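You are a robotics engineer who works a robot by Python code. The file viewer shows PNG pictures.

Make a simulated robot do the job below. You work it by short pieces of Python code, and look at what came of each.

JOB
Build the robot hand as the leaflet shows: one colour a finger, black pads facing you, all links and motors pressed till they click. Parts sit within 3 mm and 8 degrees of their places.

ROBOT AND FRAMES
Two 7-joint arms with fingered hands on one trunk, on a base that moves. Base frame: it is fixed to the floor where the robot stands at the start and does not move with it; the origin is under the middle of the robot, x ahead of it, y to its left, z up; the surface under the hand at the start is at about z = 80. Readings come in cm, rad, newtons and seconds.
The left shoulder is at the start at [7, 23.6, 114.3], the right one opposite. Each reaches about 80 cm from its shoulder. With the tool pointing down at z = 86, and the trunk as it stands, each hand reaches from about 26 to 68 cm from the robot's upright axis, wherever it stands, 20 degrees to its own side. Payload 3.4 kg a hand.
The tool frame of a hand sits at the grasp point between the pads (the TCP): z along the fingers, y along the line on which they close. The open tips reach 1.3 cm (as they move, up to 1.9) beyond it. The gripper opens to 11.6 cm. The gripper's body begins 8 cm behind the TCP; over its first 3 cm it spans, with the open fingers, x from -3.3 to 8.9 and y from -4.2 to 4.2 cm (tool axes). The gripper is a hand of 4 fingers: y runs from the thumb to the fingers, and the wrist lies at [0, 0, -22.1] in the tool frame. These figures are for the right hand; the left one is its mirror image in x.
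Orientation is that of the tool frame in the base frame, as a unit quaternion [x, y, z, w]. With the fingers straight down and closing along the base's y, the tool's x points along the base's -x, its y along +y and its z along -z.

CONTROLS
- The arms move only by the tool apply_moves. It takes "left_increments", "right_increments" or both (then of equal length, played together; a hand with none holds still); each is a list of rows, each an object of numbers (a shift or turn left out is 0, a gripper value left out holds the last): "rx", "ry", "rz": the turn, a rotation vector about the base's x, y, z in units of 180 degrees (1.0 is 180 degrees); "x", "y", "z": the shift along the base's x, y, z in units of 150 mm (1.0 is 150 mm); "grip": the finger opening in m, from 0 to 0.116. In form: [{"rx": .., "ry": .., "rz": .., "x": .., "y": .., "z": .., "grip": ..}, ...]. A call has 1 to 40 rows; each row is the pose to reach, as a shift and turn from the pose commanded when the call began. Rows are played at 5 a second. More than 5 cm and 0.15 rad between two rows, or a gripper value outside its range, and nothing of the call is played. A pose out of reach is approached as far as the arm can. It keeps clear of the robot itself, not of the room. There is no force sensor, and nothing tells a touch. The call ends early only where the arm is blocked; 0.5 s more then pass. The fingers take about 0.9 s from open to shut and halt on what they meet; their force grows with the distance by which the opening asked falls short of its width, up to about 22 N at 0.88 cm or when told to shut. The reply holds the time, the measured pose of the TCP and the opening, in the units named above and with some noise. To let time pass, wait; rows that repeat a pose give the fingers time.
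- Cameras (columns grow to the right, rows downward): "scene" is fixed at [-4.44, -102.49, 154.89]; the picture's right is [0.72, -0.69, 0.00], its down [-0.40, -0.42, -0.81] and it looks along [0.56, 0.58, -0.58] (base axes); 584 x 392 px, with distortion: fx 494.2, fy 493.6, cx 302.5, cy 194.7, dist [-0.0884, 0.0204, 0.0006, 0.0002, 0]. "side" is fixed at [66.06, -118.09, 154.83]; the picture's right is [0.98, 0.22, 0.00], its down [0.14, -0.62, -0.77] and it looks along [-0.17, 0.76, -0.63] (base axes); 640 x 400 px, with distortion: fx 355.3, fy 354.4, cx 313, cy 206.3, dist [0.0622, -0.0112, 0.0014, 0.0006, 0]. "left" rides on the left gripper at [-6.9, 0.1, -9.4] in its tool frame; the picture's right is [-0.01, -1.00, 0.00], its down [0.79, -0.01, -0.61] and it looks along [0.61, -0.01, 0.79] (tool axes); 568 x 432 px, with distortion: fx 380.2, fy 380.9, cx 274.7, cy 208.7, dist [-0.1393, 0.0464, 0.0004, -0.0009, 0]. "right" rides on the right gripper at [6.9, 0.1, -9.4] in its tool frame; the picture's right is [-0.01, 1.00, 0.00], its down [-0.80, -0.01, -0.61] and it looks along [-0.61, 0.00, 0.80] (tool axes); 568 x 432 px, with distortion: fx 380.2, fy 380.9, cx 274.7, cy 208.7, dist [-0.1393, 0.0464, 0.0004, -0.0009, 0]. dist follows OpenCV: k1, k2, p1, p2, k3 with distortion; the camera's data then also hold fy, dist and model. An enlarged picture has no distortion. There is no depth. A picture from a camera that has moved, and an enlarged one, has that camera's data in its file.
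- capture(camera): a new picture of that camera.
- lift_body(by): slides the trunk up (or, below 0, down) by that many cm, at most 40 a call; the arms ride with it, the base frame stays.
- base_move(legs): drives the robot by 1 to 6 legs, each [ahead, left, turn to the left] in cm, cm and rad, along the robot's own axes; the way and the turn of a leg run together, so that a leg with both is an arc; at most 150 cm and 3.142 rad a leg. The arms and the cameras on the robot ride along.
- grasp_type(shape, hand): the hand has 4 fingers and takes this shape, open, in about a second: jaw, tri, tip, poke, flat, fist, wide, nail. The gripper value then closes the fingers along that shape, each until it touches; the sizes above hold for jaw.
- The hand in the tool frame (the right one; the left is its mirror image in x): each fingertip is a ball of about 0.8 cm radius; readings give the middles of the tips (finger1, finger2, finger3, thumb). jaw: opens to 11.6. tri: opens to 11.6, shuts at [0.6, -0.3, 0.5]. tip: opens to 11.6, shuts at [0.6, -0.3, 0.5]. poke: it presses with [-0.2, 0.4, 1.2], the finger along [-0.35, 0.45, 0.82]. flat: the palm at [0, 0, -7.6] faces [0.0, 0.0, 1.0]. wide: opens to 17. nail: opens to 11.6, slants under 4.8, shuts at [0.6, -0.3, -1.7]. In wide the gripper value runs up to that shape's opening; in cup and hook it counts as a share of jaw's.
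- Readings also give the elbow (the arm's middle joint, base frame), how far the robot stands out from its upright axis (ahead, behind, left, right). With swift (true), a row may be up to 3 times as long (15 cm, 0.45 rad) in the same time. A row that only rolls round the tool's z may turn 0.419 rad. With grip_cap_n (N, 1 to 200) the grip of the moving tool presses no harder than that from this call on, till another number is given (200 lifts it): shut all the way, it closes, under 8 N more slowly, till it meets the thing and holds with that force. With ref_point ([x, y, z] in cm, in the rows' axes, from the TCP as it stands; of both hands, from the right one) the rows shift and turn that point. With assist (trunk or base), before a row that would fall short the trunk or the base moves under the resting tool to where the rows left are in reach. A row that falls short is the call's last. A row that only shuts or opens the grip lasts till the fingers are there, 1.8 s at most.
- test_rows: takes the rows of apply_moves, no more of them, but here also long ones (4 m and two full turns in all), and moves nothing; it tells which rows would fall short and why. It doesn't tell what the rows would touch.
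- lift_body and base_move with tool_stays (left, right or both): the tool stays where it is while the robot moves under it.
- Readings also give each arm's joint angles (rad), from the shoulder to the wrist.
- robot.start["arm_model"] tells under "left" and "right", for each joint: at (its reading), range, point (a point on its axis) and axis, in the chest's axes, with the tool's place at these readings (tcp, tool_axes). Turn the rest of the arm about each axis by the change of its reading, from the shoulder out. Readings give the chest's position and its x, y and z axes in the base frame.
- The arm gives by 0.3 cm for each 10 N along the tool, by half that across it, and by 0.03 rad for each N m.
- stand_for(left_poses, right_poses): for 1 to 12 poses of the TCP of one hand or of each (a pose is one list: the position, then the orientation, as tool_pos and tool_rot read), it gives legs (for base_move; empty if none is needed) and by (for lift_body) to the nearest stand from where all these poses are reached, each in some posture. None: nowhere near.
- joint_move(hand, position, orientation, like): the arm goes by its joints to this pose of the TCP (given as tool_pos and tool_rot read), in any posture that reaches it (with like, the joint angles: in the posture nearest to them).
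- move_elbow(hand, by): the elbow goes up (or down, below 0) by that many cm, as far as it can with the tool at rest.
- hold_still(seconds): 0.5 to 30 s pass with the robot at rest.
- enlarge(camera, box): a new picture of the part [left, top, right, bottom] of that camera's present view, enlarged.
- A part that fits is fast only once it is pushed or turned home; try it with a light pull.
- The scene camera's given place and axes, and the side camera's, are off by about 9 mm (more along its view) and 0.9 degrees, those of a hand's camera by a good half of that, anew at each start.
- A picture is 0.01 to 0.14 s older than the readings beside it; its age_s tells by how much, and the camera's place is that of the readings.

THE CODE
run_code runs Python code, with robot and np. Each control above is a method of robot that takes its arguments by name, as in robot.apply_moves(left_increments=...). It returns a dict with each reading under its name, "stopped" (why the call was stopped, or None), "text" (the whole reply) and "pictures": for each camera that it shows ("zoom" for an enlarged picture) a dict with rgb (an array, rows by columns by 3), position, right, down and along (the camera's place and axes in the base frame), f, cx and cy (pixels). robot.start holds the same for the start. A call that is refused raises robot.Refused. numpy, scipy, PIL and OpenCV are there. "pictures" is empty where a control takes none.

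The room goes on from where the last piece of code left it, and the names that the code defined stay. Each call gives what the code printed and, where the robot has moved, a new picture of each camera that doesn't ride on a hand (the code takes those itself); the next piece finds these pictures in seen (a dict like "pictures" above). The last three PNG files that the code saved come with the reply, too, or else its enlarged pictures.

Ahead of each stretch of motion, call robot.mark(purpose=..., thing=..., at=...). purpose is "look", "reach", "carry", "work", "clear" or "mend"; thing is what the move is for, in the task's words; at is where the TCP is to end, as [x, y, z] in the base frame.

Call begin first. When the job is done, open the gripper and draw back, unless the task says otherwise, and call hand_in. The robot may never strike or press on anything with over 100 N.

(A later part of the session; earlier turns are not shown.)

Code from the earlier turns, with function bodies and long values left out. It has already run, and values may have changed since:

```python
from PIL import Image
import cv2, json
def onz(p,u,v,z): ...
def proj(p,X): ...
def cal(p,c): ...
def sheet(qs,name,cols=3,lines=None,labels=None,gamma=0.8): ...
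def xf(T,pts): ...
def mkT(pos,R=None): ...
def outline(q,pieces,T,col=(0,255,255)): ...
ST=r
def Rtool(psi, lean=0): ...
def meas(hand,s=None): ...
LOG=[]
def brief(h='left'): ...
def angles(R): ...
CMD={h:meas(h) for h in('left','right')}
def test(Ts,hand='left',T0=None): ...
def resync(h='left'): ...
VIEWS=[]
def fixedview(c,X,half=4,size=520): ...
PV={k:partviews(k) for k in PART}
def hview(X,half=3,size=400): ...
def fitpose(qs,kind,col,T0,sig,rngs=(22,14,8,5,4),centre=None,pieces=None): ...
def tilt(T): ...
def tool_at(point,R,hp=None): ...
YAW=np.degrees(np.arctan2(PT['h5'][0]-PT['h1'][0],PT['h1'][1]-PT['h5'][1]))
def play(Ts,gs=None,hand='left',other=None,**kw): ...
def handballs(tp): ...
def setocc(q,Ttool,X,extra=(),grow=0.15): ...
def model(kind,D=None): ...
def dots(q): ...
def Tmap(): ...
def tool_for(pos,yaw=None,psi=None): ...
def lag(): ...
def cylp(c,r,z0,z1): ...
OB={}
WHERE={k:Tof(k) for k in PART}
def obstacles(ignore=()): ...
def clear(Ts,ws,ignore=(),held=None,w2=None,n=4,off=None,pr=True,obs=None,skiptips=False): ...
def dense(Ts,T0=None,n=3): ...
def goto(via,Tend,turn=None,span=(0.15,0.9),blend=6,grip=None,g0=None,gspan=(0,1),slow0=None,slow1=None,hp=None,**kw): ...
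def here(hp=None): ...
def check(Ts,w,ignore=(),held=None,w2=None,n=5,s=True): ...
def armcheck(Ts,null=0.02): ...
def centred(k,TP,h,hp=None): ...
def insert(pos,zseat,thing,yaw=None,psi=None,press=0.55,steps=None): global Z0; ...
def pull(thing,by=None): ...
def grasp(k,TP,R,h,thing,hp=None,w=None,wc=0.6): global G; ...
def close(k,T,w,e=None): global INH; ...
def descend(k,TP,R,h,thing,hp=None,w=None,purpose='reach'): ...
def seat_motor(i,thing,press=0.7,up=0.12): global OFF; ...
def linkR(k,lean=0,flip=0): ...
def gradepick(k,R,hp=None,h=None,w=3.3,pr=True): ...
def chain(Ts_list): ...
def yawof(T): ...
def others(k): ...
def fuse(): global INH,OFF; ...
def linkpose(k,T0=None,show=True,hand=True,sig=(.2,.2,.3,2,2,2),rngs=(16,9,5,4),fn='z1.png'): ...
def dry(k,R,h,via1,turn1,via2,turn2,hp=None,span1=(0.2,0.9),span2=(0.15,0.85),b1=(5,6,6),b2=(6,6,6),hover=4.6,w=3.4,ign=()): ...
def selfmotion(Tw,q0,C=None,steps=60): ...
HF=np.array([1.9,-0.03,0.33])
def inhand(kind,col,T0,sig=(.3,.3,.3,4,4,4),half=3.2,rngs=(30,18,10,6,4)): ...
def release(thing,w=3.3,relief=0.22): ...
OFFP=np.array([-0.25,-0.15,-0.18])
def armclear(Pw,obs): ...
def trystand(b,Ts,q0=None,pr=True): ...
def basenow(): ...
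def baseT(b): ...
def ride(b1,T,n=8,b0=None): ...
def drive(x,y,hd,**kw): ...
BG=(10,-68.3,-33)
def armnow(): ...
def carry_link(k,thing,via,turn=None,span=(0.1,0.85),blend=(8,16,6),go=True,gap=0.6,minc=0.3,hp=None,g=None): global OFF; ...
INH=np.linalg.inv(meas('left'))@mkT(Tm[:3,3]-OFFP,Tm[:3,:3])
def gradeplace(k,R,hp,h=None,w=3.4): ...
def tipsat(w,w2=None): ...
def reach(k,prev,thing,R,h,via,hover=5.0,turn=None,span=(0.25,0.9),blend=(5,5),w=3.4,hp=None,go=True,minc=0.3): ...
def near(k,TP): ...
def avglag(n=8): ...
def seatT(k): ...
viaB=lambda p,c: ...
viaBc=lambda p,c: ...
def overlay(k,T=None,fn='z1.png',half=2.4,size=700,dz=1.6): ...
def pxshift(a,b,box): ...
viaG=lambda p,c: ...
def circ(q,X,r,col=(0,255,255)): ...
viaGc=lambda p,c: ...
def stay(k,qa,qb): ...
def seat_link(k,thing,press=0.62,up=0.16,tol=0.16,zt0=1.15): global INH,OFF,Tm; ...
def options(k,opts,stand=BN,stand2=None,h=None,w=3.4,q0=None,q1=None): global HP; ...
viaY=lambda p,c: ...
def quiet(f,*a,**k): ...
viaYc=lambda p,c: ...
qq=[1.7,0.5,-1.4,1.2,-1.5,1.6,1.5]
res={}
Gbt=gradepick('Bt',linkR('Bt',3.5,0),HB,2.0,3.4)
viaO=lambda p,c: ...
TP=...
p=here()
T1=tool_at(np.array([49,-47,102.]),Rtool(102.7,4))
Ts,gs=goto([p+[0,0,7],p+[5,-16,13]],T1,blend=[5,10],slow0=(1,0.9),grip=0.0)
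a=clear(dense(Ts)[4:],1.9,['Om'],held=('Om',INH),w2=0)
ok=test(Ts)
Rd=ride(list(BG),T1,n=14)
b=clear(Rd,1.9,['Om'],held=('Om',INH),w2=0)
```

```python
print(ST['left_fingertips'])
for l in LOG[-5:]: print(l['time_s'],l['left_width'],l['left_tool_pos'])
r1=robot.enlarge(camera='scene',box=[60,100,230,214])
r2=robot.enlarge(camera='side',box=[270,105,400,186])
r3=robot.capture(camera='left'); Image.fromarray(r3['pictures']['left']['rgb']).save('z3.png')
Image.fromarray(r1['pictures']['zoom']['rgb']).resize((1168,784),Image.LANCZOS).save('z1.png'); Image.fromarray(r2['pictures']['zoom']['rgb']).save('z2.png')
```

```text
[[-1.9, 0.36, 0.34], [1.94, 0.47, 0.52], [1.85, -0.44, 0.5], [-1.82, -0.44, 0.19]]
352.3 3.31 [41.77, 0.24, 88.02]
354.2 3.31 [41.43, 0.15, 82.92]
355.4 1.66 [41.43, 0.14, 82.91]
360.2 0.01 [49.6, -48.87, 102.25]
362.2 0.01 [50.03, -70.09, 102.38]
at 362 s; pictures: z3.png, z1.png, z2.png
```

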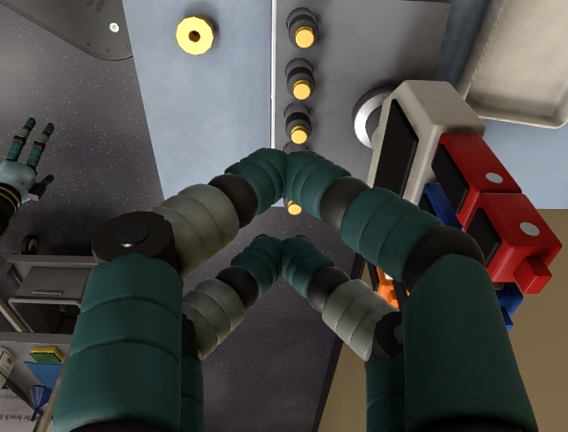

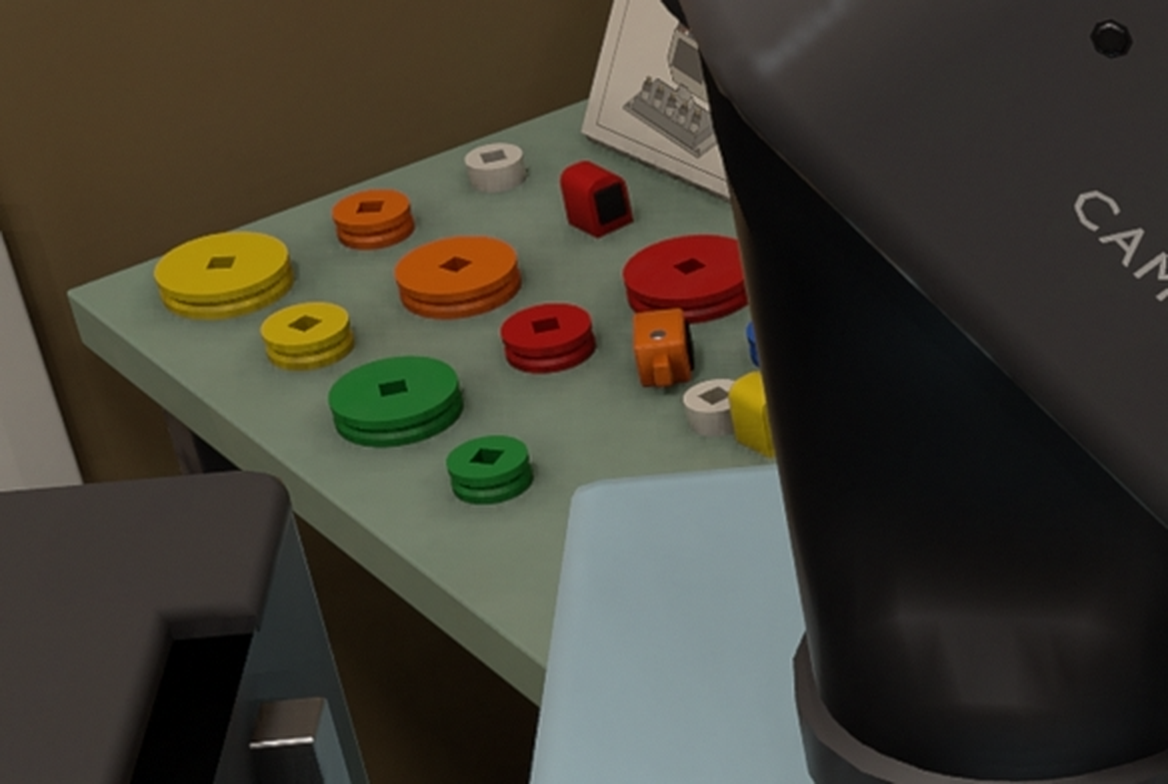

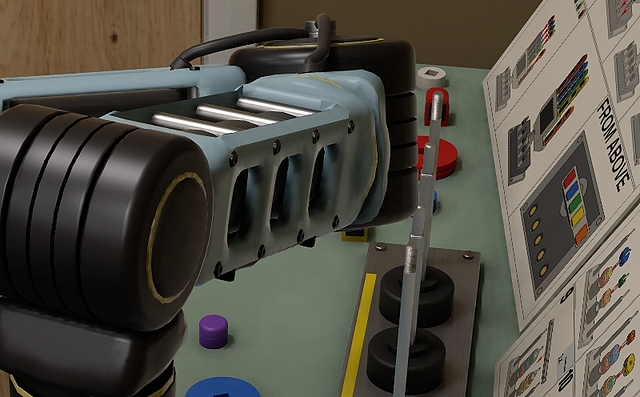

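```python
zz=cal(r1['pictures']['zoom'],'S'); pin=onz(zz,329,168,82.06); print(pin)
def lying(c,az):  # c: middle of the body; az: direction of the peg; part y down
    z_=np.array([np.cos(np.radians(az)),np.sin(np.radians(az)),0]); y_=np.array([0,0,-1.]); R=np.c_[np.cross(y_,z_),y_,z_]
    return mkT(np.array([c[0],c[1],81.03])-z_*1.48,R)
q=fixedview('S',[pin[0],pin[1],81],3.2,600); q['_occ']=[]
best=None
for az in(235,245,255,265):
    z_=np.array([np.cos(np.radians(az)),np.sin(np.radians(az)),0])
    T0=lying(pin-z_*0.6,az); T,info=fitpose([q],'m','O',T0,[.5,.5,.005,.02,.02,10],(30,18,10,6,4),centre=xf(T0,np.array([0,0,1.5])))
    print(az,xf(T,np.array([0,0,1.48])),np.degrees(np.arctan2(T[1,2],T[0,2])),info)
    if best is None or info[0][0]/(info[0][1]+0.5)>best[0]: best=(info[0][0]/(info[0][1]+0.5),T)
TL=best[1]; sheet([dots(q)],'z1.png',cols=1,lines=outline(q,model('m'),TL),gamma=0.7)
q2=fixedview('S',[46,15,81],12,900)
sheet([q2],'z2.png',cols=1,lines=[np.vstack([OB[n][12:],OB[n][12:13]]) for n in('gs','gb','rs','rb','w3','bs','os','ob','ys','yb','w4')]+outline(q2,model('t'),WHERE['Yt'])+outline(q2,model('t'),WHERE['Rt']),gamma=0.7)
```

```text
[48.43 13.31 82.06]
235 [48.85 14.05 81.03] -119.22749895356087 [(218, 1.0)]
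245 [48.85 14.04 81.03] -119.22575093659452 [(218, 1.0)]
255 [48.75 14.11 81.03] -113.77617133364707 [(90, 0.8)]
265 [48.71 14.14 81.03] -97.50096179288843 [(44, 1.0)]
at 362 s; pictures: z1.png, z2.png
```

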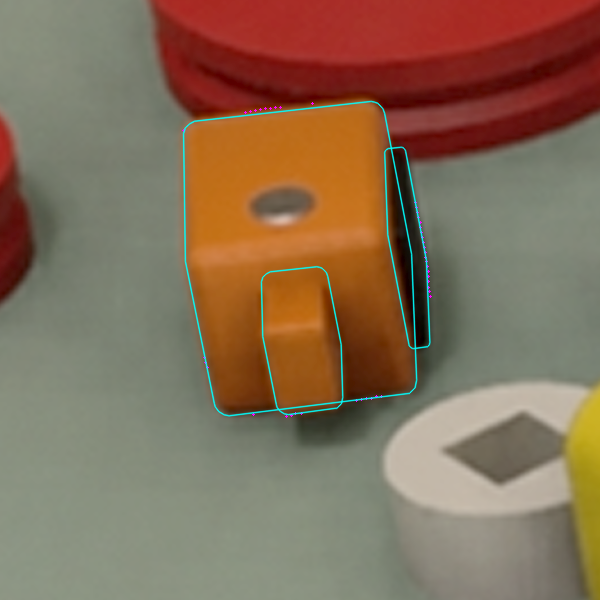

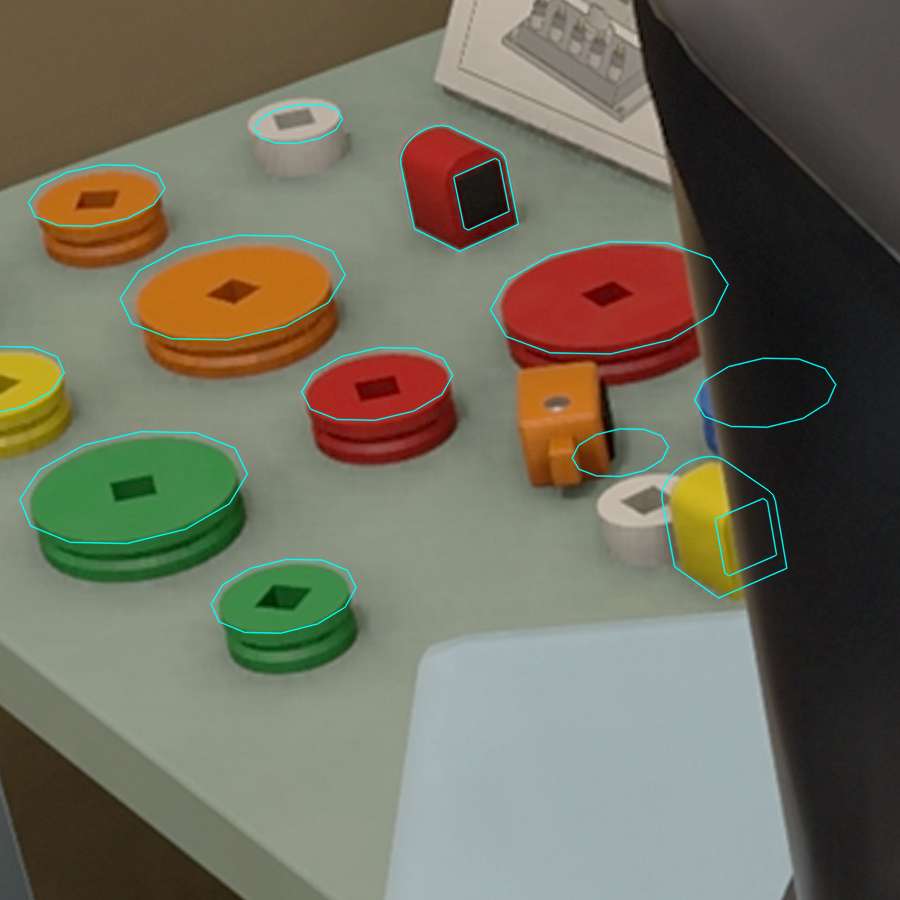

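```python
print(onz(q2,650,500,81.25),OB['w3'].mean(0))
s0=robot.start['pictures']; print(list(s0.keys()))
a=Image.fromarray(s0['scene']['rgb']).crop((120,110,200,180)).resize((800,700),Image.LANCZOS)
b=Image.fromarray(robot.capture(camera='scene')['pictures']['scene']['rgb']).crop((120,110,200,180)).resize((800,700),Image.LANCZOS)
im=Image.new('RGB',(1600,700)); im.paste(a,(0,0)); im.paste(b,(800,0)); im.save('z1.png')
print(type(VIEWS),list(VIEWS.keys()) if isinstance(VIEWS,dict) else len(VIEWS)); print(type(PV),list(PV.keys()) if isinstance(PV,dict) else len(PV))
```

```text
[48.39  8.8  81.25] [49.07 11.46 80.62]
['scene', 'right', 'left', 'side']
<class 'list'> 4
<class 'dict'> ['Rp', 'Gp', 'Bp', 'Bm', 'Yp', 'Rm', 'Ym', 'Om', 'Op', 'Gm', 'Bt', 'Ot', 'Gt', 'Yt', 'Rt']
at 362 s; pictures: z1.png
```

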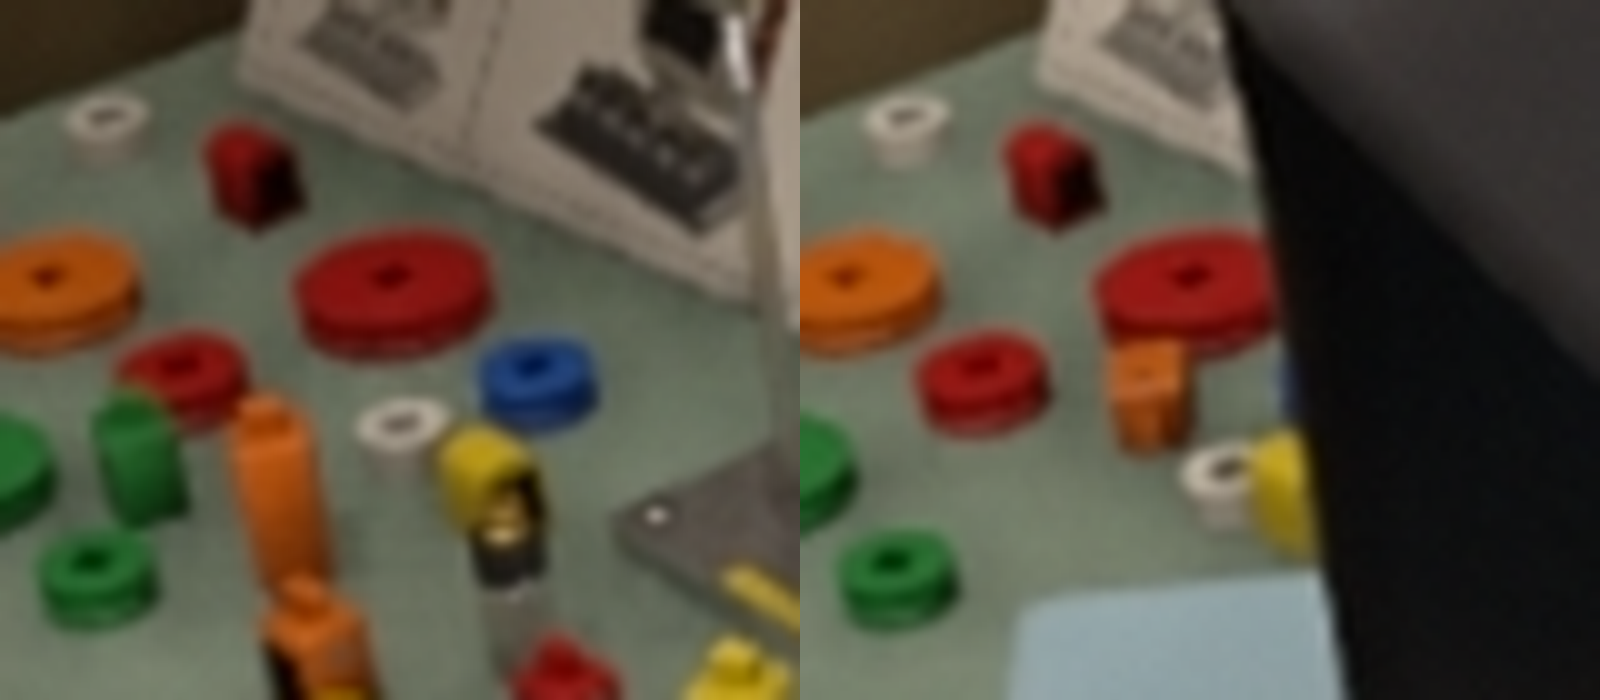

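```python
def desc(v):
    return {k:(v[k].shape if hasattr(v[k],'shape') else type(v[k]).__name__) for k in v} if isinstance(v,dict) else type(v)
print([desc(v) for v in VIEWS][:1]); print(type(PV['Yt']),len(PV['Yt']))
X0=np.array([49.07,11.46,81.25]); found=[]
def scan(name,o,depth=0):
    if isinstance(o,dict):
        if 'rgb' in o and 'position' in o and 'f' in o:
            try:
                if (X0-np.array(o['position']))@np.array(o['along'])>3:
                    u,v=proj(o,X0)[0]; H_,W_=o['rgb'].shape[:2]
                    if 5<u<W_-5 and 5<v<H_-5: found.append((o['f']/((X0-np.array(o['position']))@np.array(o['along'])),name,o))
            except Exception as e: pass
        elif depth<3:
            for k,v in list(o.items()): scan(name+'/'+str(k),v,depth+1)
    elif isinstance(o,(list,tuple)) and depth<3 and len(o)<200:
        for i,v in enumerate(o): scan(name+'/'+str(i),v,depth+1)
for k,v in list(globals().items()):
    if not k.startswith('__') and k not in('found',): scan(k,v)
scan('start',robot.start)
found.sort(key=lambda a:-a[0]); print([(round(float(a),1),b) for a,b,c in found])
import os,glob; print(len(glob.glob('*.png')),sorted(glob.glob('*.png'))[:10], os.getcwd())
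```

```text
[{'tag': 'str', 'p': 'dict', 'st': 'dict', 'm': 'dict'}]
<class 'list'> 3
[(94.3, 'q'), (54.8, 'PV/Yt/1'), (39.5, 'qs/0'), (37.6, 'q2'), (36.1, 'PV/Op/0'), (27.7, 'VIEWS/0/m'), (21.3, 'S_'), (21.3, 'ls_'), (21.2, 'MS'), (21.2, 'PIC/S'), (21.2, 'LS'), (14.5, 'D_'), (14.5, 'MD'), (14.5, 'PIC/D'), (11.8, 'r2/pictures/zoom'), (11.8, 'zz'), (11.7, 'r1/pictures/zoom'), (9.2, 'VIEWS/0/p'), (7.3, 'bd'), (7.2, 'BD'), (3.5, 'seen/scene'), (3.5, 'sc'), (3.5, 's0/scene'), (3.5, 'start/pictures/scene'), (2.4, 'seen/side'), (2.4, 'sd'), (2.4, 's0/side'), (2.4, 'start/pictures/side')]
5 ['l.png', 'r.png', 'z1.png', 'z2.png', 'z3.png'] /workdir/runs/start0
at 362 s; pictures: none, as the robot has not moved
```

```python
def topview(o,c,z,half=2.0,size=320):
    g=np.linspace(-half,half,size); XX,YY=np.meshgrid(-g,-g)  # up=+x, left=+y
    Pw=np.c_[(c[0]+YY).ravel(),(c[1]+XX).ravel(),np.full(size*size,z)]; uv=proj(o,Pw).astype(np.float32).reshape(size,size,2)
    return cv2.remap(o['rgb'],uv[...,0],uv[...,1],cv2.INTER_CUBIC)
F={b:c for a,b,c in found}
qn=fixedview('S',[48.4,8.8,81],3,600)
ims=[topview(F[n],X0,81.3) for n in('PV/Yt/1','PV/Op/0','VIEWS/0/m','S_','D_')]+[topview(qn,[48.4,8.8],81.3)]
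im=np.vstack([np.hstack(ims[:3]),np.hstack(ims[3:])]); Image.fromarray((255*(im/255.)**0.8).astype(np.uint8)).resize((1440,960),Image.LANCZOS).save('z1.png')
```

```text
at 362 s; pictures: z1.png
```

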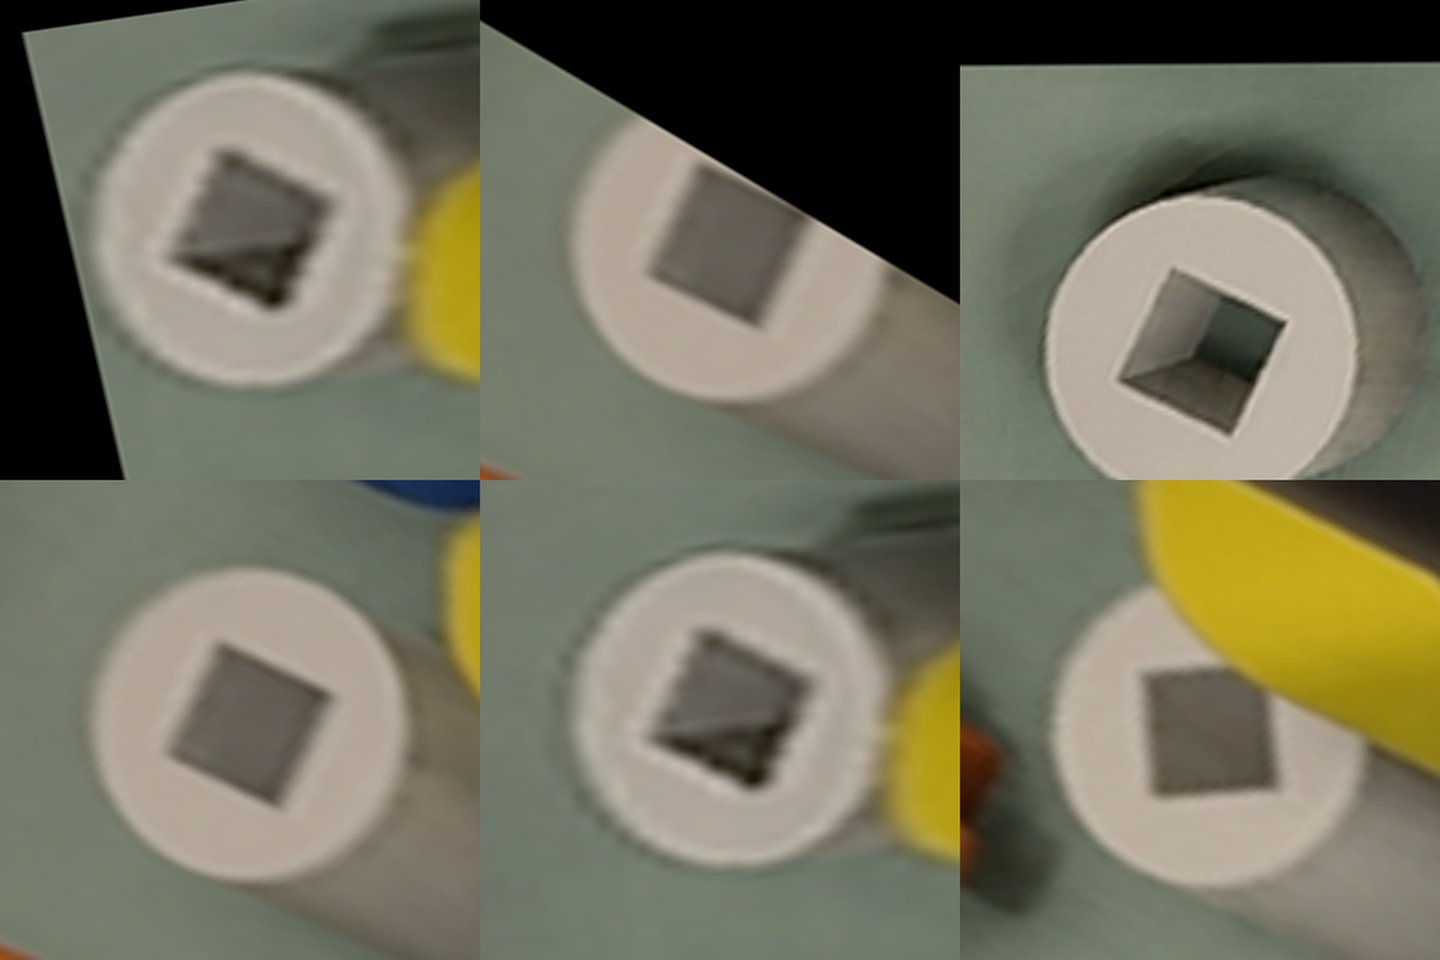

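```python
W3HOME=np.array([49.07,11.46]); W3OB=OB['w3'].copy()
OB['w3']=cylp((48.3,8.75),1.35,80,81.35) if False else W3OB+[48.3-49.07,8.75-11.46,0]
OB['w3'][12:,2]=81.35
WHERE['Om']=TL.copy(); OFF=OFFP.copy()
azL=np.degrees(np.arctan2(TL[1,2],TL[0,2]))
def lyR(T,al): return Rtool(np.degrees(np.arctan2(T[1,2],T[0,2]))+180,-al)
def lyHP(R,up=0.25): return HF+R.T@np.array([0,0,-up])
HP=HF.copy(); bn=list(basenow())+[0]
for al in(50,55,60):
    R_=lyR(TL,al); hp=lyHP(R_)
    for h_ in(1.7,):
        G,a=gradepick('Om',R_,hp,h_,3.4); inh=np.linalg.inv(G)@TL; Pp=seatT('Om')@np.linalg.inv(inh)
        ob=obstacles(['Om']); b=clear([mkT(Pp[:3,3]-[0,0,0.2],Pp[:3,:3])],1.9,w2=0,obs=ob,off=np.zeros(3),pr=False,n=3)+clear([mkT(Pp[:3,3]+[0,0,z],Pp[:3,:3]) for z in(0,2,4,6)],3.4,obs=ob,off=np.zeros(3),pr=False,n=2)
        print(al,h_,np.array(angles(R_)),clear([mkT(G[:3,3]+[0,0,z],G[:3,:3]) for z in(0,1,2,4)],3.4,obs=ob,off=np.zeros(3),pr=False,n=6),'|',np.array(angles(Pp[:3,:3])),b)
        for T_,q_ in((G,[1.5,2.2,-1.7,0.8,-1.4,0.6,-1.6]),(Pp,[1.7,0.1,-1.4,0.9,-1.5,1.9,-1.7])): print('     ',trystand(bn,[T_],q0=q_,pr=False)[0])
```

```text
50 1.7 [ 60.77 -50.     0.  ] [('bs', (-0.28, 0)), ('table', (0.44, 0)), ('Yt', (0.83, 0)), ('rs', (0.99, 0)), ('w3', (1.0, 0)), ('gs', (1.46, 0))] | [-87.46  40.    -0.  ] [("Op'", (0.54, 0)), ('Op', (0.71, 0)), ('peg5', (1.97, 0)), ('Op', (0.91, 0)), ("Op'", (1.29, 0))]
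      (np.float64(0.0), 56.9, ('hub2', 7.9), [29.0, -26.0, 107.0], [1.97, 2.26, -2.12, 0.58, -1.55, 0.36, -1.52])
      (np.float64(0.29), 57.6, ("Ym'", 5.7), [45.0, -74.0, 116.0], [1.72, -0.26, -2.41, 0.44, -0.99, 2.01, -2.02])
55 1.7 [ 60.77 -55.     0.  ] [('bs', (-0.27, 0)), ('table', (0.44, 0)), ('Yt', (0.58, 0)), ('w3', (0.83, 0)), ('rs', (0.99, 0)), ('gs', (1.3, 0))] | [-87.46  35.    -0.  ] [("Op'", (0.54, 0)), ('Op', (0.7, 0)), ('palm', (2.15, 0)), ('Op', (0.9, 0)), ("Op'", (1.29, 0))]
      (np.float64(0.0), 56.2, ('hub2', 8.3), [27.0, -26.0, 108.0], [1.89, 2.3, -2.22, 0.7, -1.69, 0.2, -1.24])
      (np.float64(0.0), 56.3, ("Ym'", 6.3), [48.0, -71.0, 117.0], [1.71, -0.07, -2.0, 0.68, -1.3, 2.0, -1.86])
60 1.7 [ 60.77 -60.     0.  ] [('bs', (-0.26, 0)), ('Yt', (0.31, 0)), ('table', (0.45, 0)), ('w3', (0.72, 0)), ('rs', (0.99, 0)), ('gs', (1.18, 0))] | [-87.46  30.    -0.  ] [("Op'", (0.54, 0)), ('Op', (0.7, 0)), ('palm', (2.16, 0)), ('Op', (0.9, 0)), ("Op'", (1.29, 0))]
      (np.float64(0.01), 55.7, ('pu1', 7.4), [26.0, -27.0, 105.0], [2.01, 2.4, -2.08, 0.77, -2.2, 0.19, -0.99])
      (np.float64(0.0), 55.0, ("Ym'", 7.0), [50.0, -69.0, 118.0], [1.72, 0.04, -1.88, 0.85, -1.36, 1.96, -1.78])
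at 362 s; pictures: none, as the robot has not moved
```

```python
ims=[topview(F[n],[52,12.5],81.25,half=4,size=480) for n in('S_','D_')]
for im in ims:
    c_=((12.5-11.4)*60+240,(52-53.48)*60+240); cv2.circle(im,(int(c_[0]),int(c_[1])),int(1.7*60),(255,0,255),1)
Image.fromarray((255*(np.hstack(ims)/255.)**0.7).astype(np.uint8)).resize((1440,720),Image.LANCZOS).save('z1.png')
def cyld(T,w,c,r,top,w2=None):
    o=[]
    for b,rb in handballs(tipsat(w,w2)):
        X=xf(T,b); dr=np.hypot(*(X[:2]-c))-r; dz=X[2]-top
        o.append((np.hypot(max(dr,0),max(dz,0)) if max(dr,dz)>0 else max(dr,dz))-rb)
    return round(min(o),2)
for al in(52,55):
  for up_ in(0.25,0.4):
    for h_ in(1.5,1.9):
        R_=lyR(TL,al); hp=lyHP(R_,up_); G=tool_at(xf(TL,np.array([-0.09,0,h_])),R_,hp)
        print(al,up_,h_,[cyld(G,w_,np.array([53.48,11.4]),1.7,81.25) for w_ in(3.4,3.0)],cyld(G,3.0,np.array([48.3,8.75]),1.3,81.3))
R_=lyR(TL,55); hp=lyHP(R_); G=tool_at(xf(TL,np.array([-0.09,0,1.7])),R_,hp); Pp=seatT('Om')@np.linalg.inv(np.linalg.inv(G)@TL)
for st in([9.6,-68.65,-33,8],[10,-75,-33,0],[10,-75,-33,6],[10,-79,-30,0],[10,-79,-30,6]):
    print(st,trystand(st,[Pp],q0=[1.7,0.1,-1.4,0.9,-1.5,1.8,-1.7],pr=False)[0]); print('      Bt',trystand(st,[Gbt[0]],q0=qq,pr=False)[0]); print('      Ot',trystand(st,[res[22][0]],q0=qq,pr=False)[0])
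```

```text
52 0.25 1.5 [np.float64(0.05), np.float64(0.17)] 1.62
52 0.25 1.9 [np.float64(0.12), np.float64(0.29)] 1.36
52 0.4 1.5 [np.float64(0.11), np.float64(0.27)] 1.72
52 0.4 1.9 [np.float64(0.19), np.float64(0.35)] 1.44
55 0.25 1.5 [np.float64(0.03), np.float64(0.15)] 1.5
55 0.25 1.9 [np.float64(0.12), np.float64(0.28)] 1.25
55 0.4 1.5 [np.float64(0.1), np.float64(0.25)] 1.6
55 0.4 1.9 [np.float64(0.18), np.float64(0.34)] 1.34
[9.6, -68.65, -33, 8] (np.float64(0.0), 57.0, ("Ym'", 6.9), [47.0, -72.0, 119.0], [1.48, -0.1, -1.83, 0.57, -1.58, 1.95, -1.87])
      Bt (np.float64(0.0), 57.0, ('wall', 1.5), [54.0, -53.0, 114.0], [1.22, 0.64, -1.55, 0.56, -1.6, 1.18, 2.18])
      Ot (np.float64(0.0), 49.3, ('Rm', 0.7), [54.0, -49.0, 113.0], [1.12, 0.79, -1.49, 1.31, -1.6, 0.93, 0.97])
[10, -75, -33, 0] (np.float64(0.0), 50.9, ("Ym'", 7.0), [53.0, -70.0, 120.0], [1.81, 0.25, -2.0, 1.2, -1.27, 1.94, -1.67])
      Bt (np.float64(0.0), 53.7, ('wall', 1.5), [54.0, -51.0, 111.0], [1.35, 0.99, -1.55, 0.98, -1.62, 1.31, 2.25])
      Ot (np.float64(0.0), 44.0, ('Rm', 0.5), [53.0, -48.0, 109.0], [1.22, 1.09, -1.45, 1.62, -1.54, 1.06, 1.0])
[10, -75, -33, 6] (np.float64(0.0), 51.4, ("Ym'", 7.4), [53.0, -70.0, 121.0], [1.63, 0.26, -1.9, 1.16, -1.44, 1.92, -1.65])
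      Bt (np.float64(0.0), 55.1, ('wall', 1.5), [54.0, -53.0, 114.0], [1.23, 0.9, -1.56, 0.83, -1.59, 1.19, 2.19])
      Ot (np.float64(0.0), 45.9, ('Rm', 0.5), [53.0, -49.0, 113.0], [1.12, 1.02, -1.49, 1.52, -1.56, 0.94, 0.94])
[10, -79, -30, 0] (np.float64(0.0), 49.1, ("Ym'", 7.2), [53.0, -70.0, 120.0], [1.83, 0.31, -1.99, 1.32, -1.29, 1.93, -1.66])
      Bt (np.float64(0.0), 54.3, ('wall', 1.5), [53.0, -53.0, 110.0], [1.35, 0.96, -1.55, 0.91, -1.61, 1.31, 2.16])
      Ot (np.float64(0.0), 43.9, ('Rm', 0.0), [51.0, -49.0, 110.0], [1.21, 1.11, -1.44, 1.62, -1.51, 1.07, 0.92])
[10, -79, -30, 6] (np.float64(0.0), 49.6, ("Ym'", 7.4), [54.0, -70.0, 121.0], [1.63, 0.32, -1.89, 1.29, -1.46, 1.91, -1.64])
      Bt (np.float64(0.0), 55.8, ('wall', 1.5), [53.0, -55.0, 114.0], [1.23, 0.86, -1.55, 0.76, -1.58, 1.19, 2.09])
      Ot (np.float64(0.0), 45.8, ('Rm', 0.1), [51.0, -50.0, 113.0], [1.11, 1.05, -1.48, 1.52, -1.53, 0.95, 0.86])
at 362 s; pictures: z1.png
```

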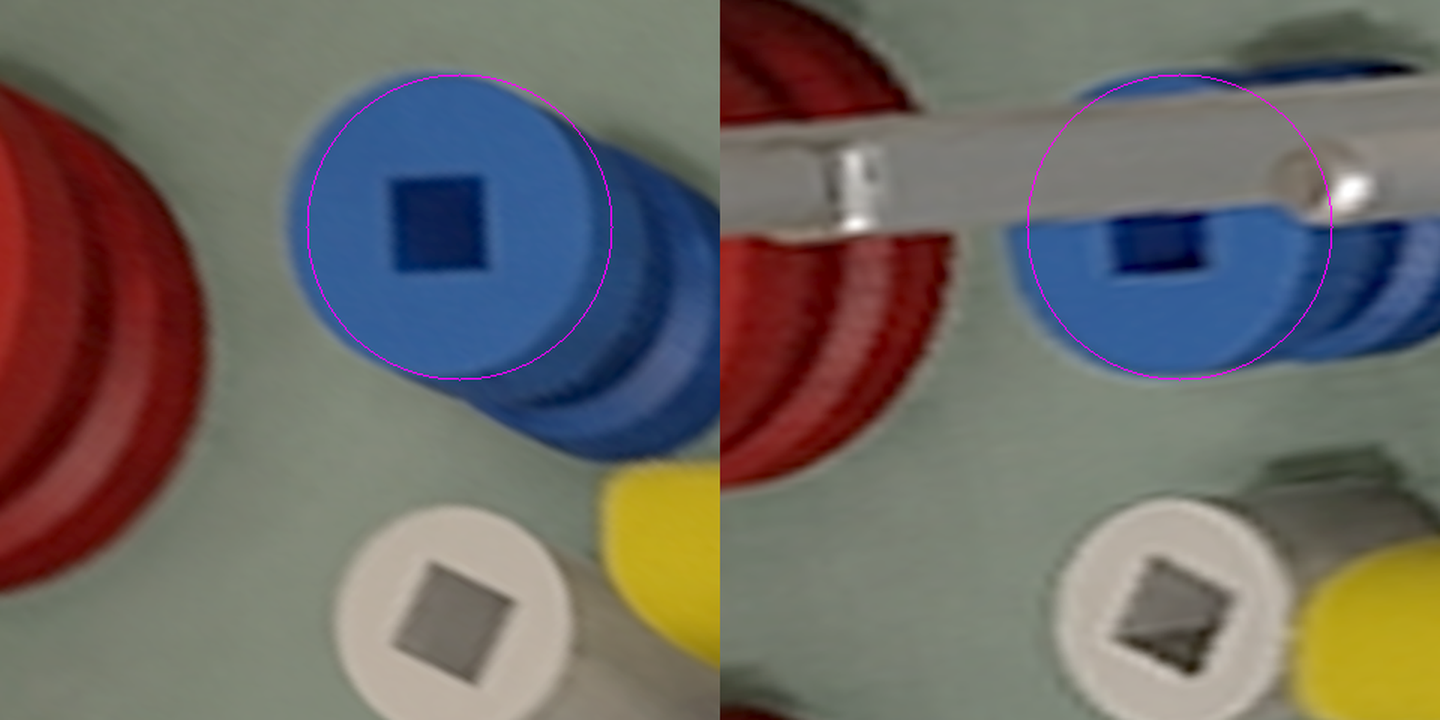

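```python
OB['bs']=OB['bs'].mean(0)*[0,0,0]+np.c_[(OB['bs'][:,:2]-OB['bs'][:,:2].mean(0))*0.93+[53.52,11.63],np.where(OB['bs'][:,2]>81,81.27,80)]
AL=57; R_=lyR(TL,AL); HP=lyHP(R_,0.35); OFF=OFFP.copy()
X=xf(TL,np.array([-0.09,0,1.8]))-OFF; Hv=tool_at(X+[0,0,4.5],R_); G=tool_at(X,R_)
for sp in((0.15,0.9),(0.35,0.92)):
    Ts,gs=goto([[49.5,-45,103],[47.5,-2,99],X+[0,0,8]],Hv,span=sp,blend=[12,12,3],grip=3.1)
    clear(dense(Ts),3.1,n=5); test(Ts+[mkT(G[:3,3]+[0,0,z],G[:3,:3]) for z in(2,0,3,7,11)]); armcheck(Ts+[G])
```

```text
clearance [("Rm'", (2.62, 6)), ("Bm'", (2.65, 2)), ('rod1', (2.7, 58)), ('Rm', (2.85, 0)), ('Bm', (2.89, 0))]
29 rows: left hand would fall short: row 12, 13, 14, 15, 16, 17, 18, 19, 20, 21, 22, 23, 24, 25, 26, 27, 28, 29 (row 12: joint 2, 6 at its end (1 is at the shoulder); short by 2.1 cm and 0.052 rad; another posture of the arm reaches the last pose; with assist the robot looks for a place from which the rows are in reach)
arm [('bar', (5.7, 18)), ('bb', (6.4, 15))] end q [ 2.38  2.47 -1.57  0.76 -2.33  0.48 -1.63] q7 range -1.8 1.8
clearance [('rod1', (2.62, 58)), ("Rm'", (2.62, 6)), ("Bm'", (2.65, 2)), ('Rm', (2.85, 0)), ('Bm', (2.89, 0))]
29 rows: left hand would fall short: row 13, 14, 15, 16, 17, 18, 19, 20, 21, 22, 23, 24, 25, 26, 27 (row 13: joint 2, 6 at its end (1 is at the shoulder); short by 1.1 cm and 0.035 rad; another posture of the arm reaches the last pose; with assist the robot looks for a place from which the rows are in reach)
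arm [('bar', (5.8, 19)), ('bb', (7.3, 18))] end q [ 2.37  2.47 -1.59  0.76 -2.32  0.47 -1.61] q7 range -1.73 1.8
at 362 s; pictures: scene, side
```

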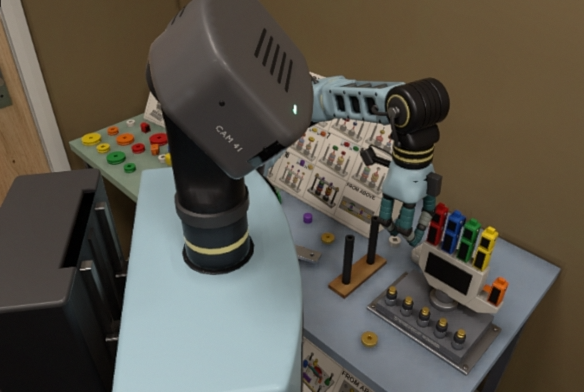

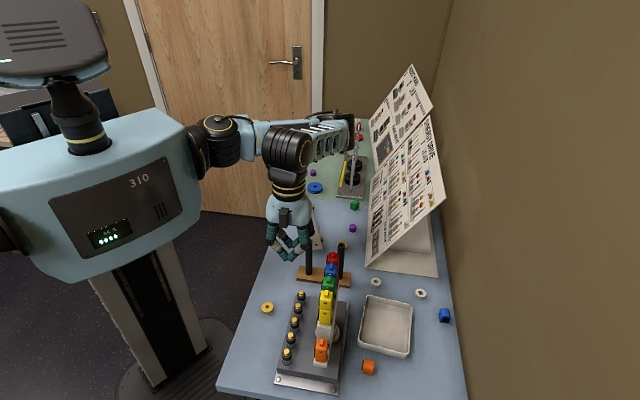

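```python
print({n:(OB[n].mean(0).round(1),OB[n][:,2].max()) for n in('rod1','rod2','rod3','rod4')}); print(OB['leaf1'].round(0).tolist()); print(OB['leaf2'].round(0).tolist())
V={'a':[[51,-55,103],[56,-25,103],[53,6,99],X+[0,0,8]],'b':[[51,-55,103],[57,-28,102],[55,4,101],X+[0.5,0,9]],'c':[[51,-55,103],[55,-25,101],[51,2,98],X+[0,0,8]]}
for n_,v_ in V.items():
    for sp in((0.45,0.92),(0.6,0.93)):
        Ts,gs=goto(v_,Hv,span=sp,blend=[8,14,10,3],grip=3.1)
        a=clear(dense(Ts),3.1,n=3,pr=False); ok,txt=quiet(test,Ts+[mkT(G[:3,3]+[0,0,z],G[:3,:3]) for z in(2,0,3,7,11)]); _,t2=quiet(armcheck,Ts+[G])
        print(n_,sp,ok,txt[:200].strip(),a,t2.strip())
```

```text
{'rod1': (array([55.5,  1.3, 88. ]), np.float64(95.9)), 'rod2': (array([55.7, -6. , 88. ]), np.float64(95.9)), 'rod3': (array([ 56., -14.,  88.]), np.float64(95.9)), 'rod4': (array([ 56.4, -20.6,  88. ]), np.float64(95.9))}
[[56.0, 36.0, 80.0], [64.0, -6.0, 80.0], [78.0, -4.0, 107.0], [71.0, 38.0, 107.0], [78.0, 39.0, 80.0], [85.0, -2.0, 80.0]]
[[62.0, -10.0, 80.0], [65.0, -52.0, 80.0], [80.0, -52.0, 106.0], [77.0, -10.0, 106.0], [85.0, -51.0, 80.0], [83.0, -9.0, 80.0]]
a (0.45, 0.92) True 31 rows: every row is in reach [('rod1', (1.06, 64)), ("Rm'", (2.38, 5)), ("Bm'", (2.58, 2))] arm [('hub2', (8.2, 26)), ('rod2', (8.4, 21))] end q [ 1.79  2.29 -2.32  0.76 -1.93  0.1  -0.83] q7 range -0.83 1.79
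a (0.6, 0.93) True 33 rows: every row is in reach [('rod1', (1.16, 70)), ("Rm'", (2.37, 5)), ("Bm'", (2.57, 2))] arm [('hub2', (8.2, 28)), ('pu1', (8.6, 28))] end q [ 1.76  2.27 -2.37  0.76 -1.98  0.07 -0.72] q7 range -0.72 1.79
b (0.45, 0.92) True 31 rows: every row is in reach [('rod1', (0.89, 64)), ("Rm'", (2.38, 5)), ("Bm'", (2.57, 2))] arm [('rod2', (8.0, 21)), ('rod1', (8.1, 21))] end q [ 1.79  2.29 -2.33  0.76 -1.93  0.09 -0.82] q7 range -0.82 1.79
b (0.6, 0.93) True 34 rows: every row is in reach [('rod1', (1.18, 72)), ("Rm'", (2.35, 6)), ("Bm'", (2.58, 2))] arm [('rod1', (8.2, 24)), ('rod2', (8.2, 24))] end q [ 1.76  2.27 -2.37  0.76 -1.98  0.07 -0.71] q7 range -0.75 1.79
c (0.45, 0.92) True 31 rows: every row is in reach [('rod1', (1.15, 61)), ('rod2', (1.71, 55)), ("Rm'", (2.31, 6))] arm [('bar', (7.3, 21)), ('hub2', (8.2, 26))] end q [ 2.33  2.46 -1.64  0.76 -2.28  0.45 -1.57] q7 range -1.57 1.8
c (0.6, 0.93) True 33 rows: every row is in reach [('rod1', (0.86, 66)), ('rod2', (1.77, 56)), ("Rm'", (2.38, 5))] arm [('rod2', (7.8, 23)), ('hub2', (8.2, 28))] end q [ 1.75  2.27 -2.38  0.76 -2.    0.07 -0.68] q7 range -0.68 1.79
at 362 s; pictures: scene, side
```

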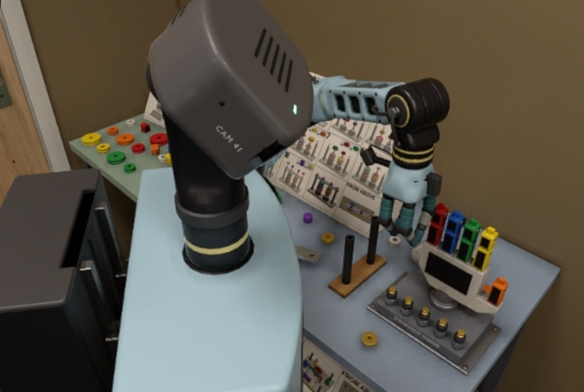

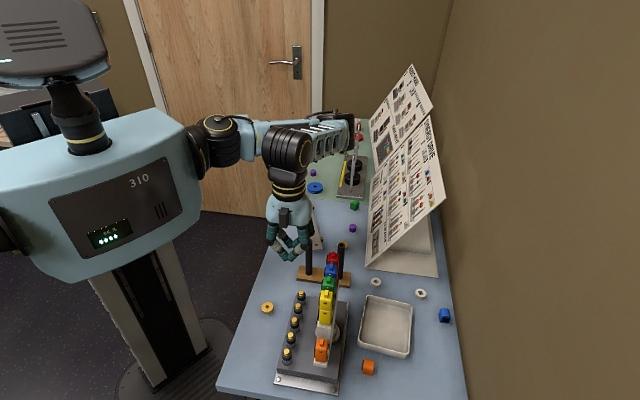

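```python
Ts,gs=goto([[50.5,-55,103.5],[55.5,-25,103.5],[51.5,7,101.5],X+[0,0,8]],Hv,span=(0.5,0.92),blend=[8,14,9,3],grip=3.1)
a=clear(dense(Ts),3.1,n=4); ok=test(Ts+[mkT(G[:3,3]+[0,0,z],G[:3,:3]) for z in(2,0,3,7,11)]); armcheck(Ts+[G])
if ok and a[0][1][0]>1.5:
    robot.mark(purpose='mend',thing='orange middle link',at=G[:3,3].round(1).tolist())
    play(Ts,gs); brief()
    T0=TL.copy(); T0[:3,3]-=OFF; Xc=xf(T0,np.array([0,0,1.8])); q=hview(Xc,3.2,520); setocc(q,meas('left'),Xc,grow=0.1)
    TP,info=fitpose([q],'m','O',T0,[.5,.5,.2,.05,.05,4],(40,24,12,6,4),centre=xf(T0,np.array([0,0,1.5])))
    print(xf(TP,np.array([0,0,1.48])),np.degrees(np.arctan2(TP[1,2],TP[0,2])),info,'OFF here',xf(TL,np.array([0,0,1.48]))-xf(TP,np.array([0,0,1.48])))
    sheet([dots(q)],'z1.png',cols=1,lines=outline(q,model('m'),TP),gamma=0.7)
    Image.fromarray(robot.capture(camera='left')['pictures']['left']['rgb']).save('z2.png')
```

```text
clearance [('rod1', (2.25, 67)), ("Rm'", (2.43, 6)), ("Bm'", (2.61, 2)), ('Rm', (2.81, 5))]
32 rows: every row is in reach
arm [('hub2', (8.2, 27)), ('pu1', (8.6, 27))] end q [ 1.83  2.31 -2.28  0.76 -1.91  0.12 -0.92] q7 range -0.92 1.8
t 369.0 left [49.17 14.65 87.91] psi/lean/side [ 60.84 -56.84   0.14] w 3.15 q [ 2.33  2.5  -1.5   0.92 -2.41  0.62 -1.53] elbow [26.64, -29.12, 100.99] base [9.61, -68.64, -0.576] chest z 114.63
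[48.85 14.25 81.22] -119.28522217875404 [(198, 0.4)] OFF here [ 0.   -0.2  -0.19]
at 369 s; pictures: scene, side, z1.png, z2.png
```

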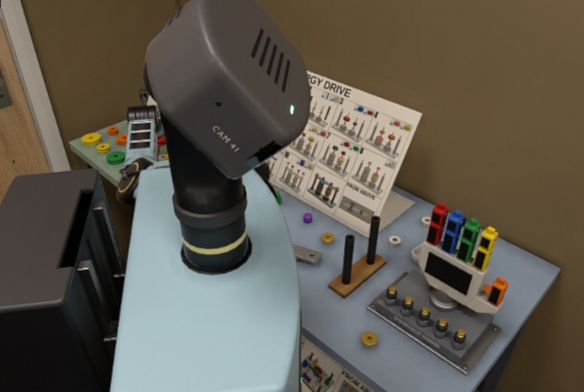

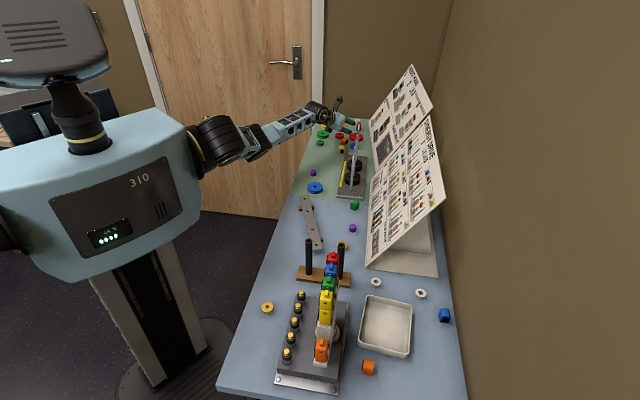

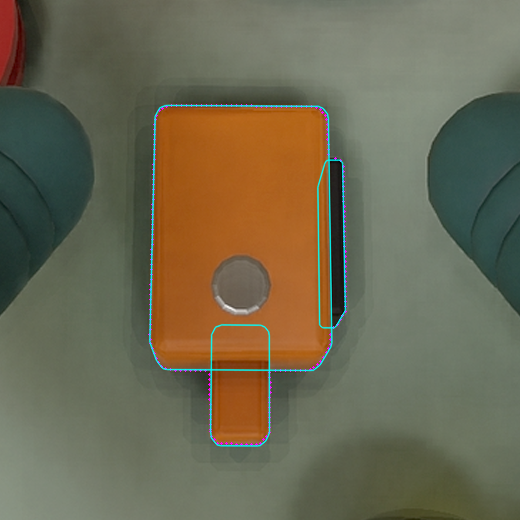

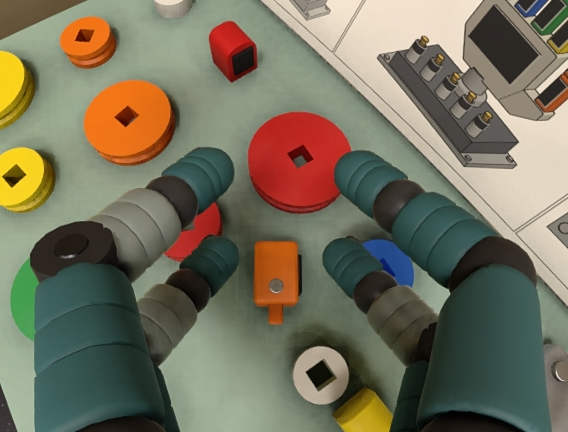

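```python
offL=np.array([0,-0.2,-0.19])
X1=xf(WHERE['Yt'],np.array([0,0,1.4])); qd=fixedview('D',X1,3.0,520); setocc(qd,Tmap(),X1); qd['_occ']=[]
Ty,info=fitpose([qd],'t','Y',WHERE['Yt'],[.5,.5,.005,.02,.02,10],(30,18,10,6,4)); print('Yt side',tilt(Ty),info)
qh=hview(np.array([48.3,8.75,81.3])-offL,2.6,520)
sheet([dots(qd),qh],'z1.png',cols=2,lines={0:outline(qd,model('t'),Ty),1:[]},gamma=0.7)
tv=topview(qh,np.array([48.3,8.75])-offL[:2],81.3-offL[2],half=2,size=480); Image.fromarray(tv).save('z2.png')
R_=lyR(TP,AL); HP=lyHP(R_,0.35); G=tool_at(xf(TP,np.array([-0.09,0,1.8])),R_)
Gm_=mkT(G[:3,3]+offL,G[:3,:3]); print(cyld(Gm_,3.1,np.array([53.52,11.63]),1.68,81.25)); WHERE['Yt']=Ty.copy()
clear([G],3.1,['Om'],off=offL,n=6); test([mkT(G[:3,3]+[0,0,z],G[:3,:3]) for z in(3,2,1,0)])
```

```text
Yt side pos [49.17  5.99 80.  ] yaw 99.4 tilt(x,y) [0. 0.] [(242, 0.9)]
0.27
clearance [('bs', (0.03, 0)), ('table', (0.55, 0)), ('Yt', (0.6, 0)), ('w3', (0.78, 0)), ('rs', (1.16, 0)), ('gs', (1.25, 0))]
4 rows: every row is in reach
at 369 s; pictures: scene, side, z1.png, z2.png
```

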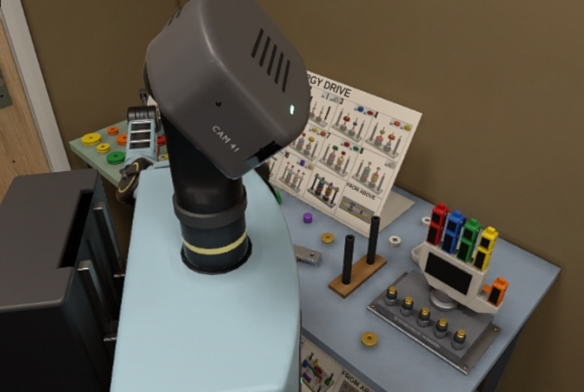

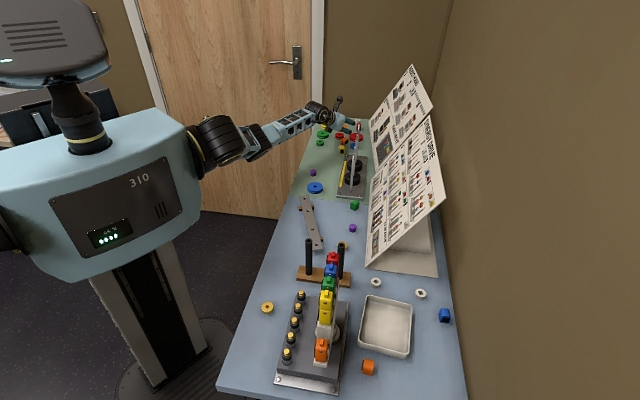

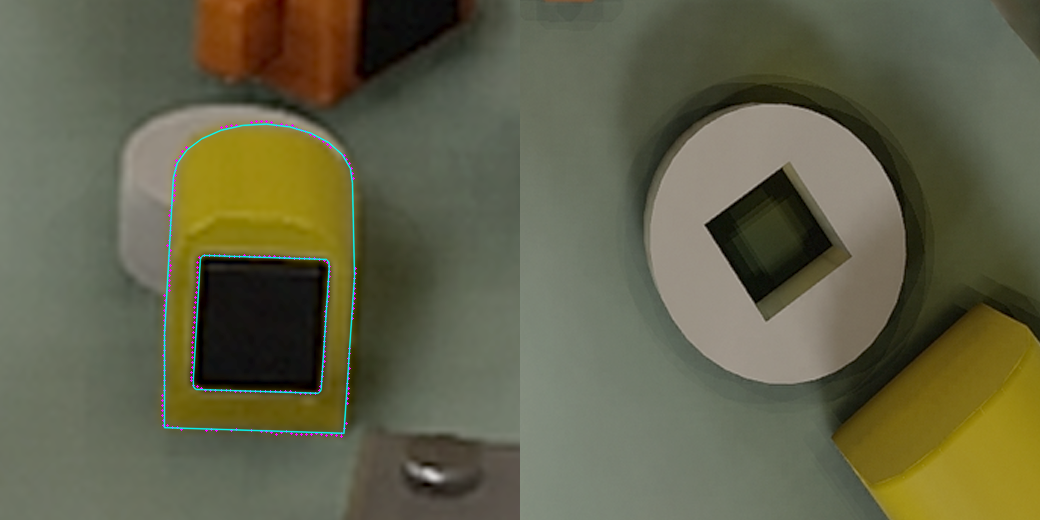

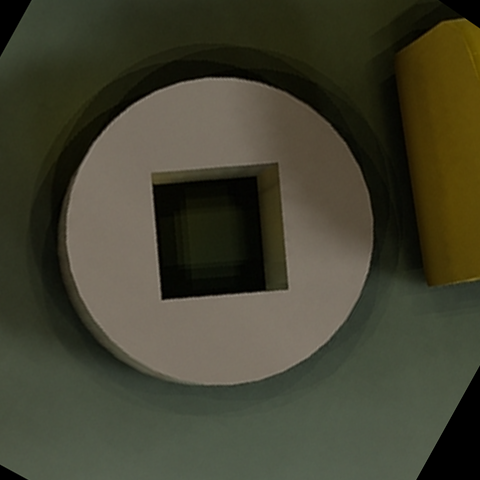

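```python
W3NOW=np.array([48.37,8.92]); OB['w3']=W3OB+[*(W3NOW-W3HOME),0]; OB['w3'][12:,2]=81.33
resync(); c=xf(G,HP)
Ts,gs=goto([c+[0,0,2.7]],G,span=(0,0.5),blend=1.5,slow1=(1.5,0.8))
robot.mark(purpose='mend',thing='orange middle link',at=G[:3,3].round(1).tolist())
play(Ts); brief(); print(lag())
Xc=xf(TP,np.array([0,0,1.8])); q=hview(Xc,3.2,520); setocc(q,meas('left'),Xc,grow=0.1)
T,info=fitpose([q],'m','O',TP,[.3,.3,.15,.05,.05,2],(24,14,8,4),centre=xf(TP,np.array([0,0,1.5])))
e=xf(np.linalg.inv(meas('left')),xf(T,np.array([-0.09,0,1.8])))-HP; print('off centre (tool)',e,info)
sheet([dots(q)],'z1.png',cols=1,lines=outline(q,model('m'),T),gamma=0.7)
```

```text
t 370.3 left [49.18 14.29 83.51] psi/lean/side [ 60.8  -56.79   0.05] w 3.15 q [ 2.38  2.48 -1.57  0.8  -2.36  0.49 -1.6 ] elbow [27.87, -29.52, 100.13] base [9.61, -68.64, -0.576] chest z 114.63
[ 0.07 -0.31  0.16]
off centre (tool) [0.09 0.03 0.14] [(199, 0.5)]
at 370 s; pictures: scene, side, z1.png
```

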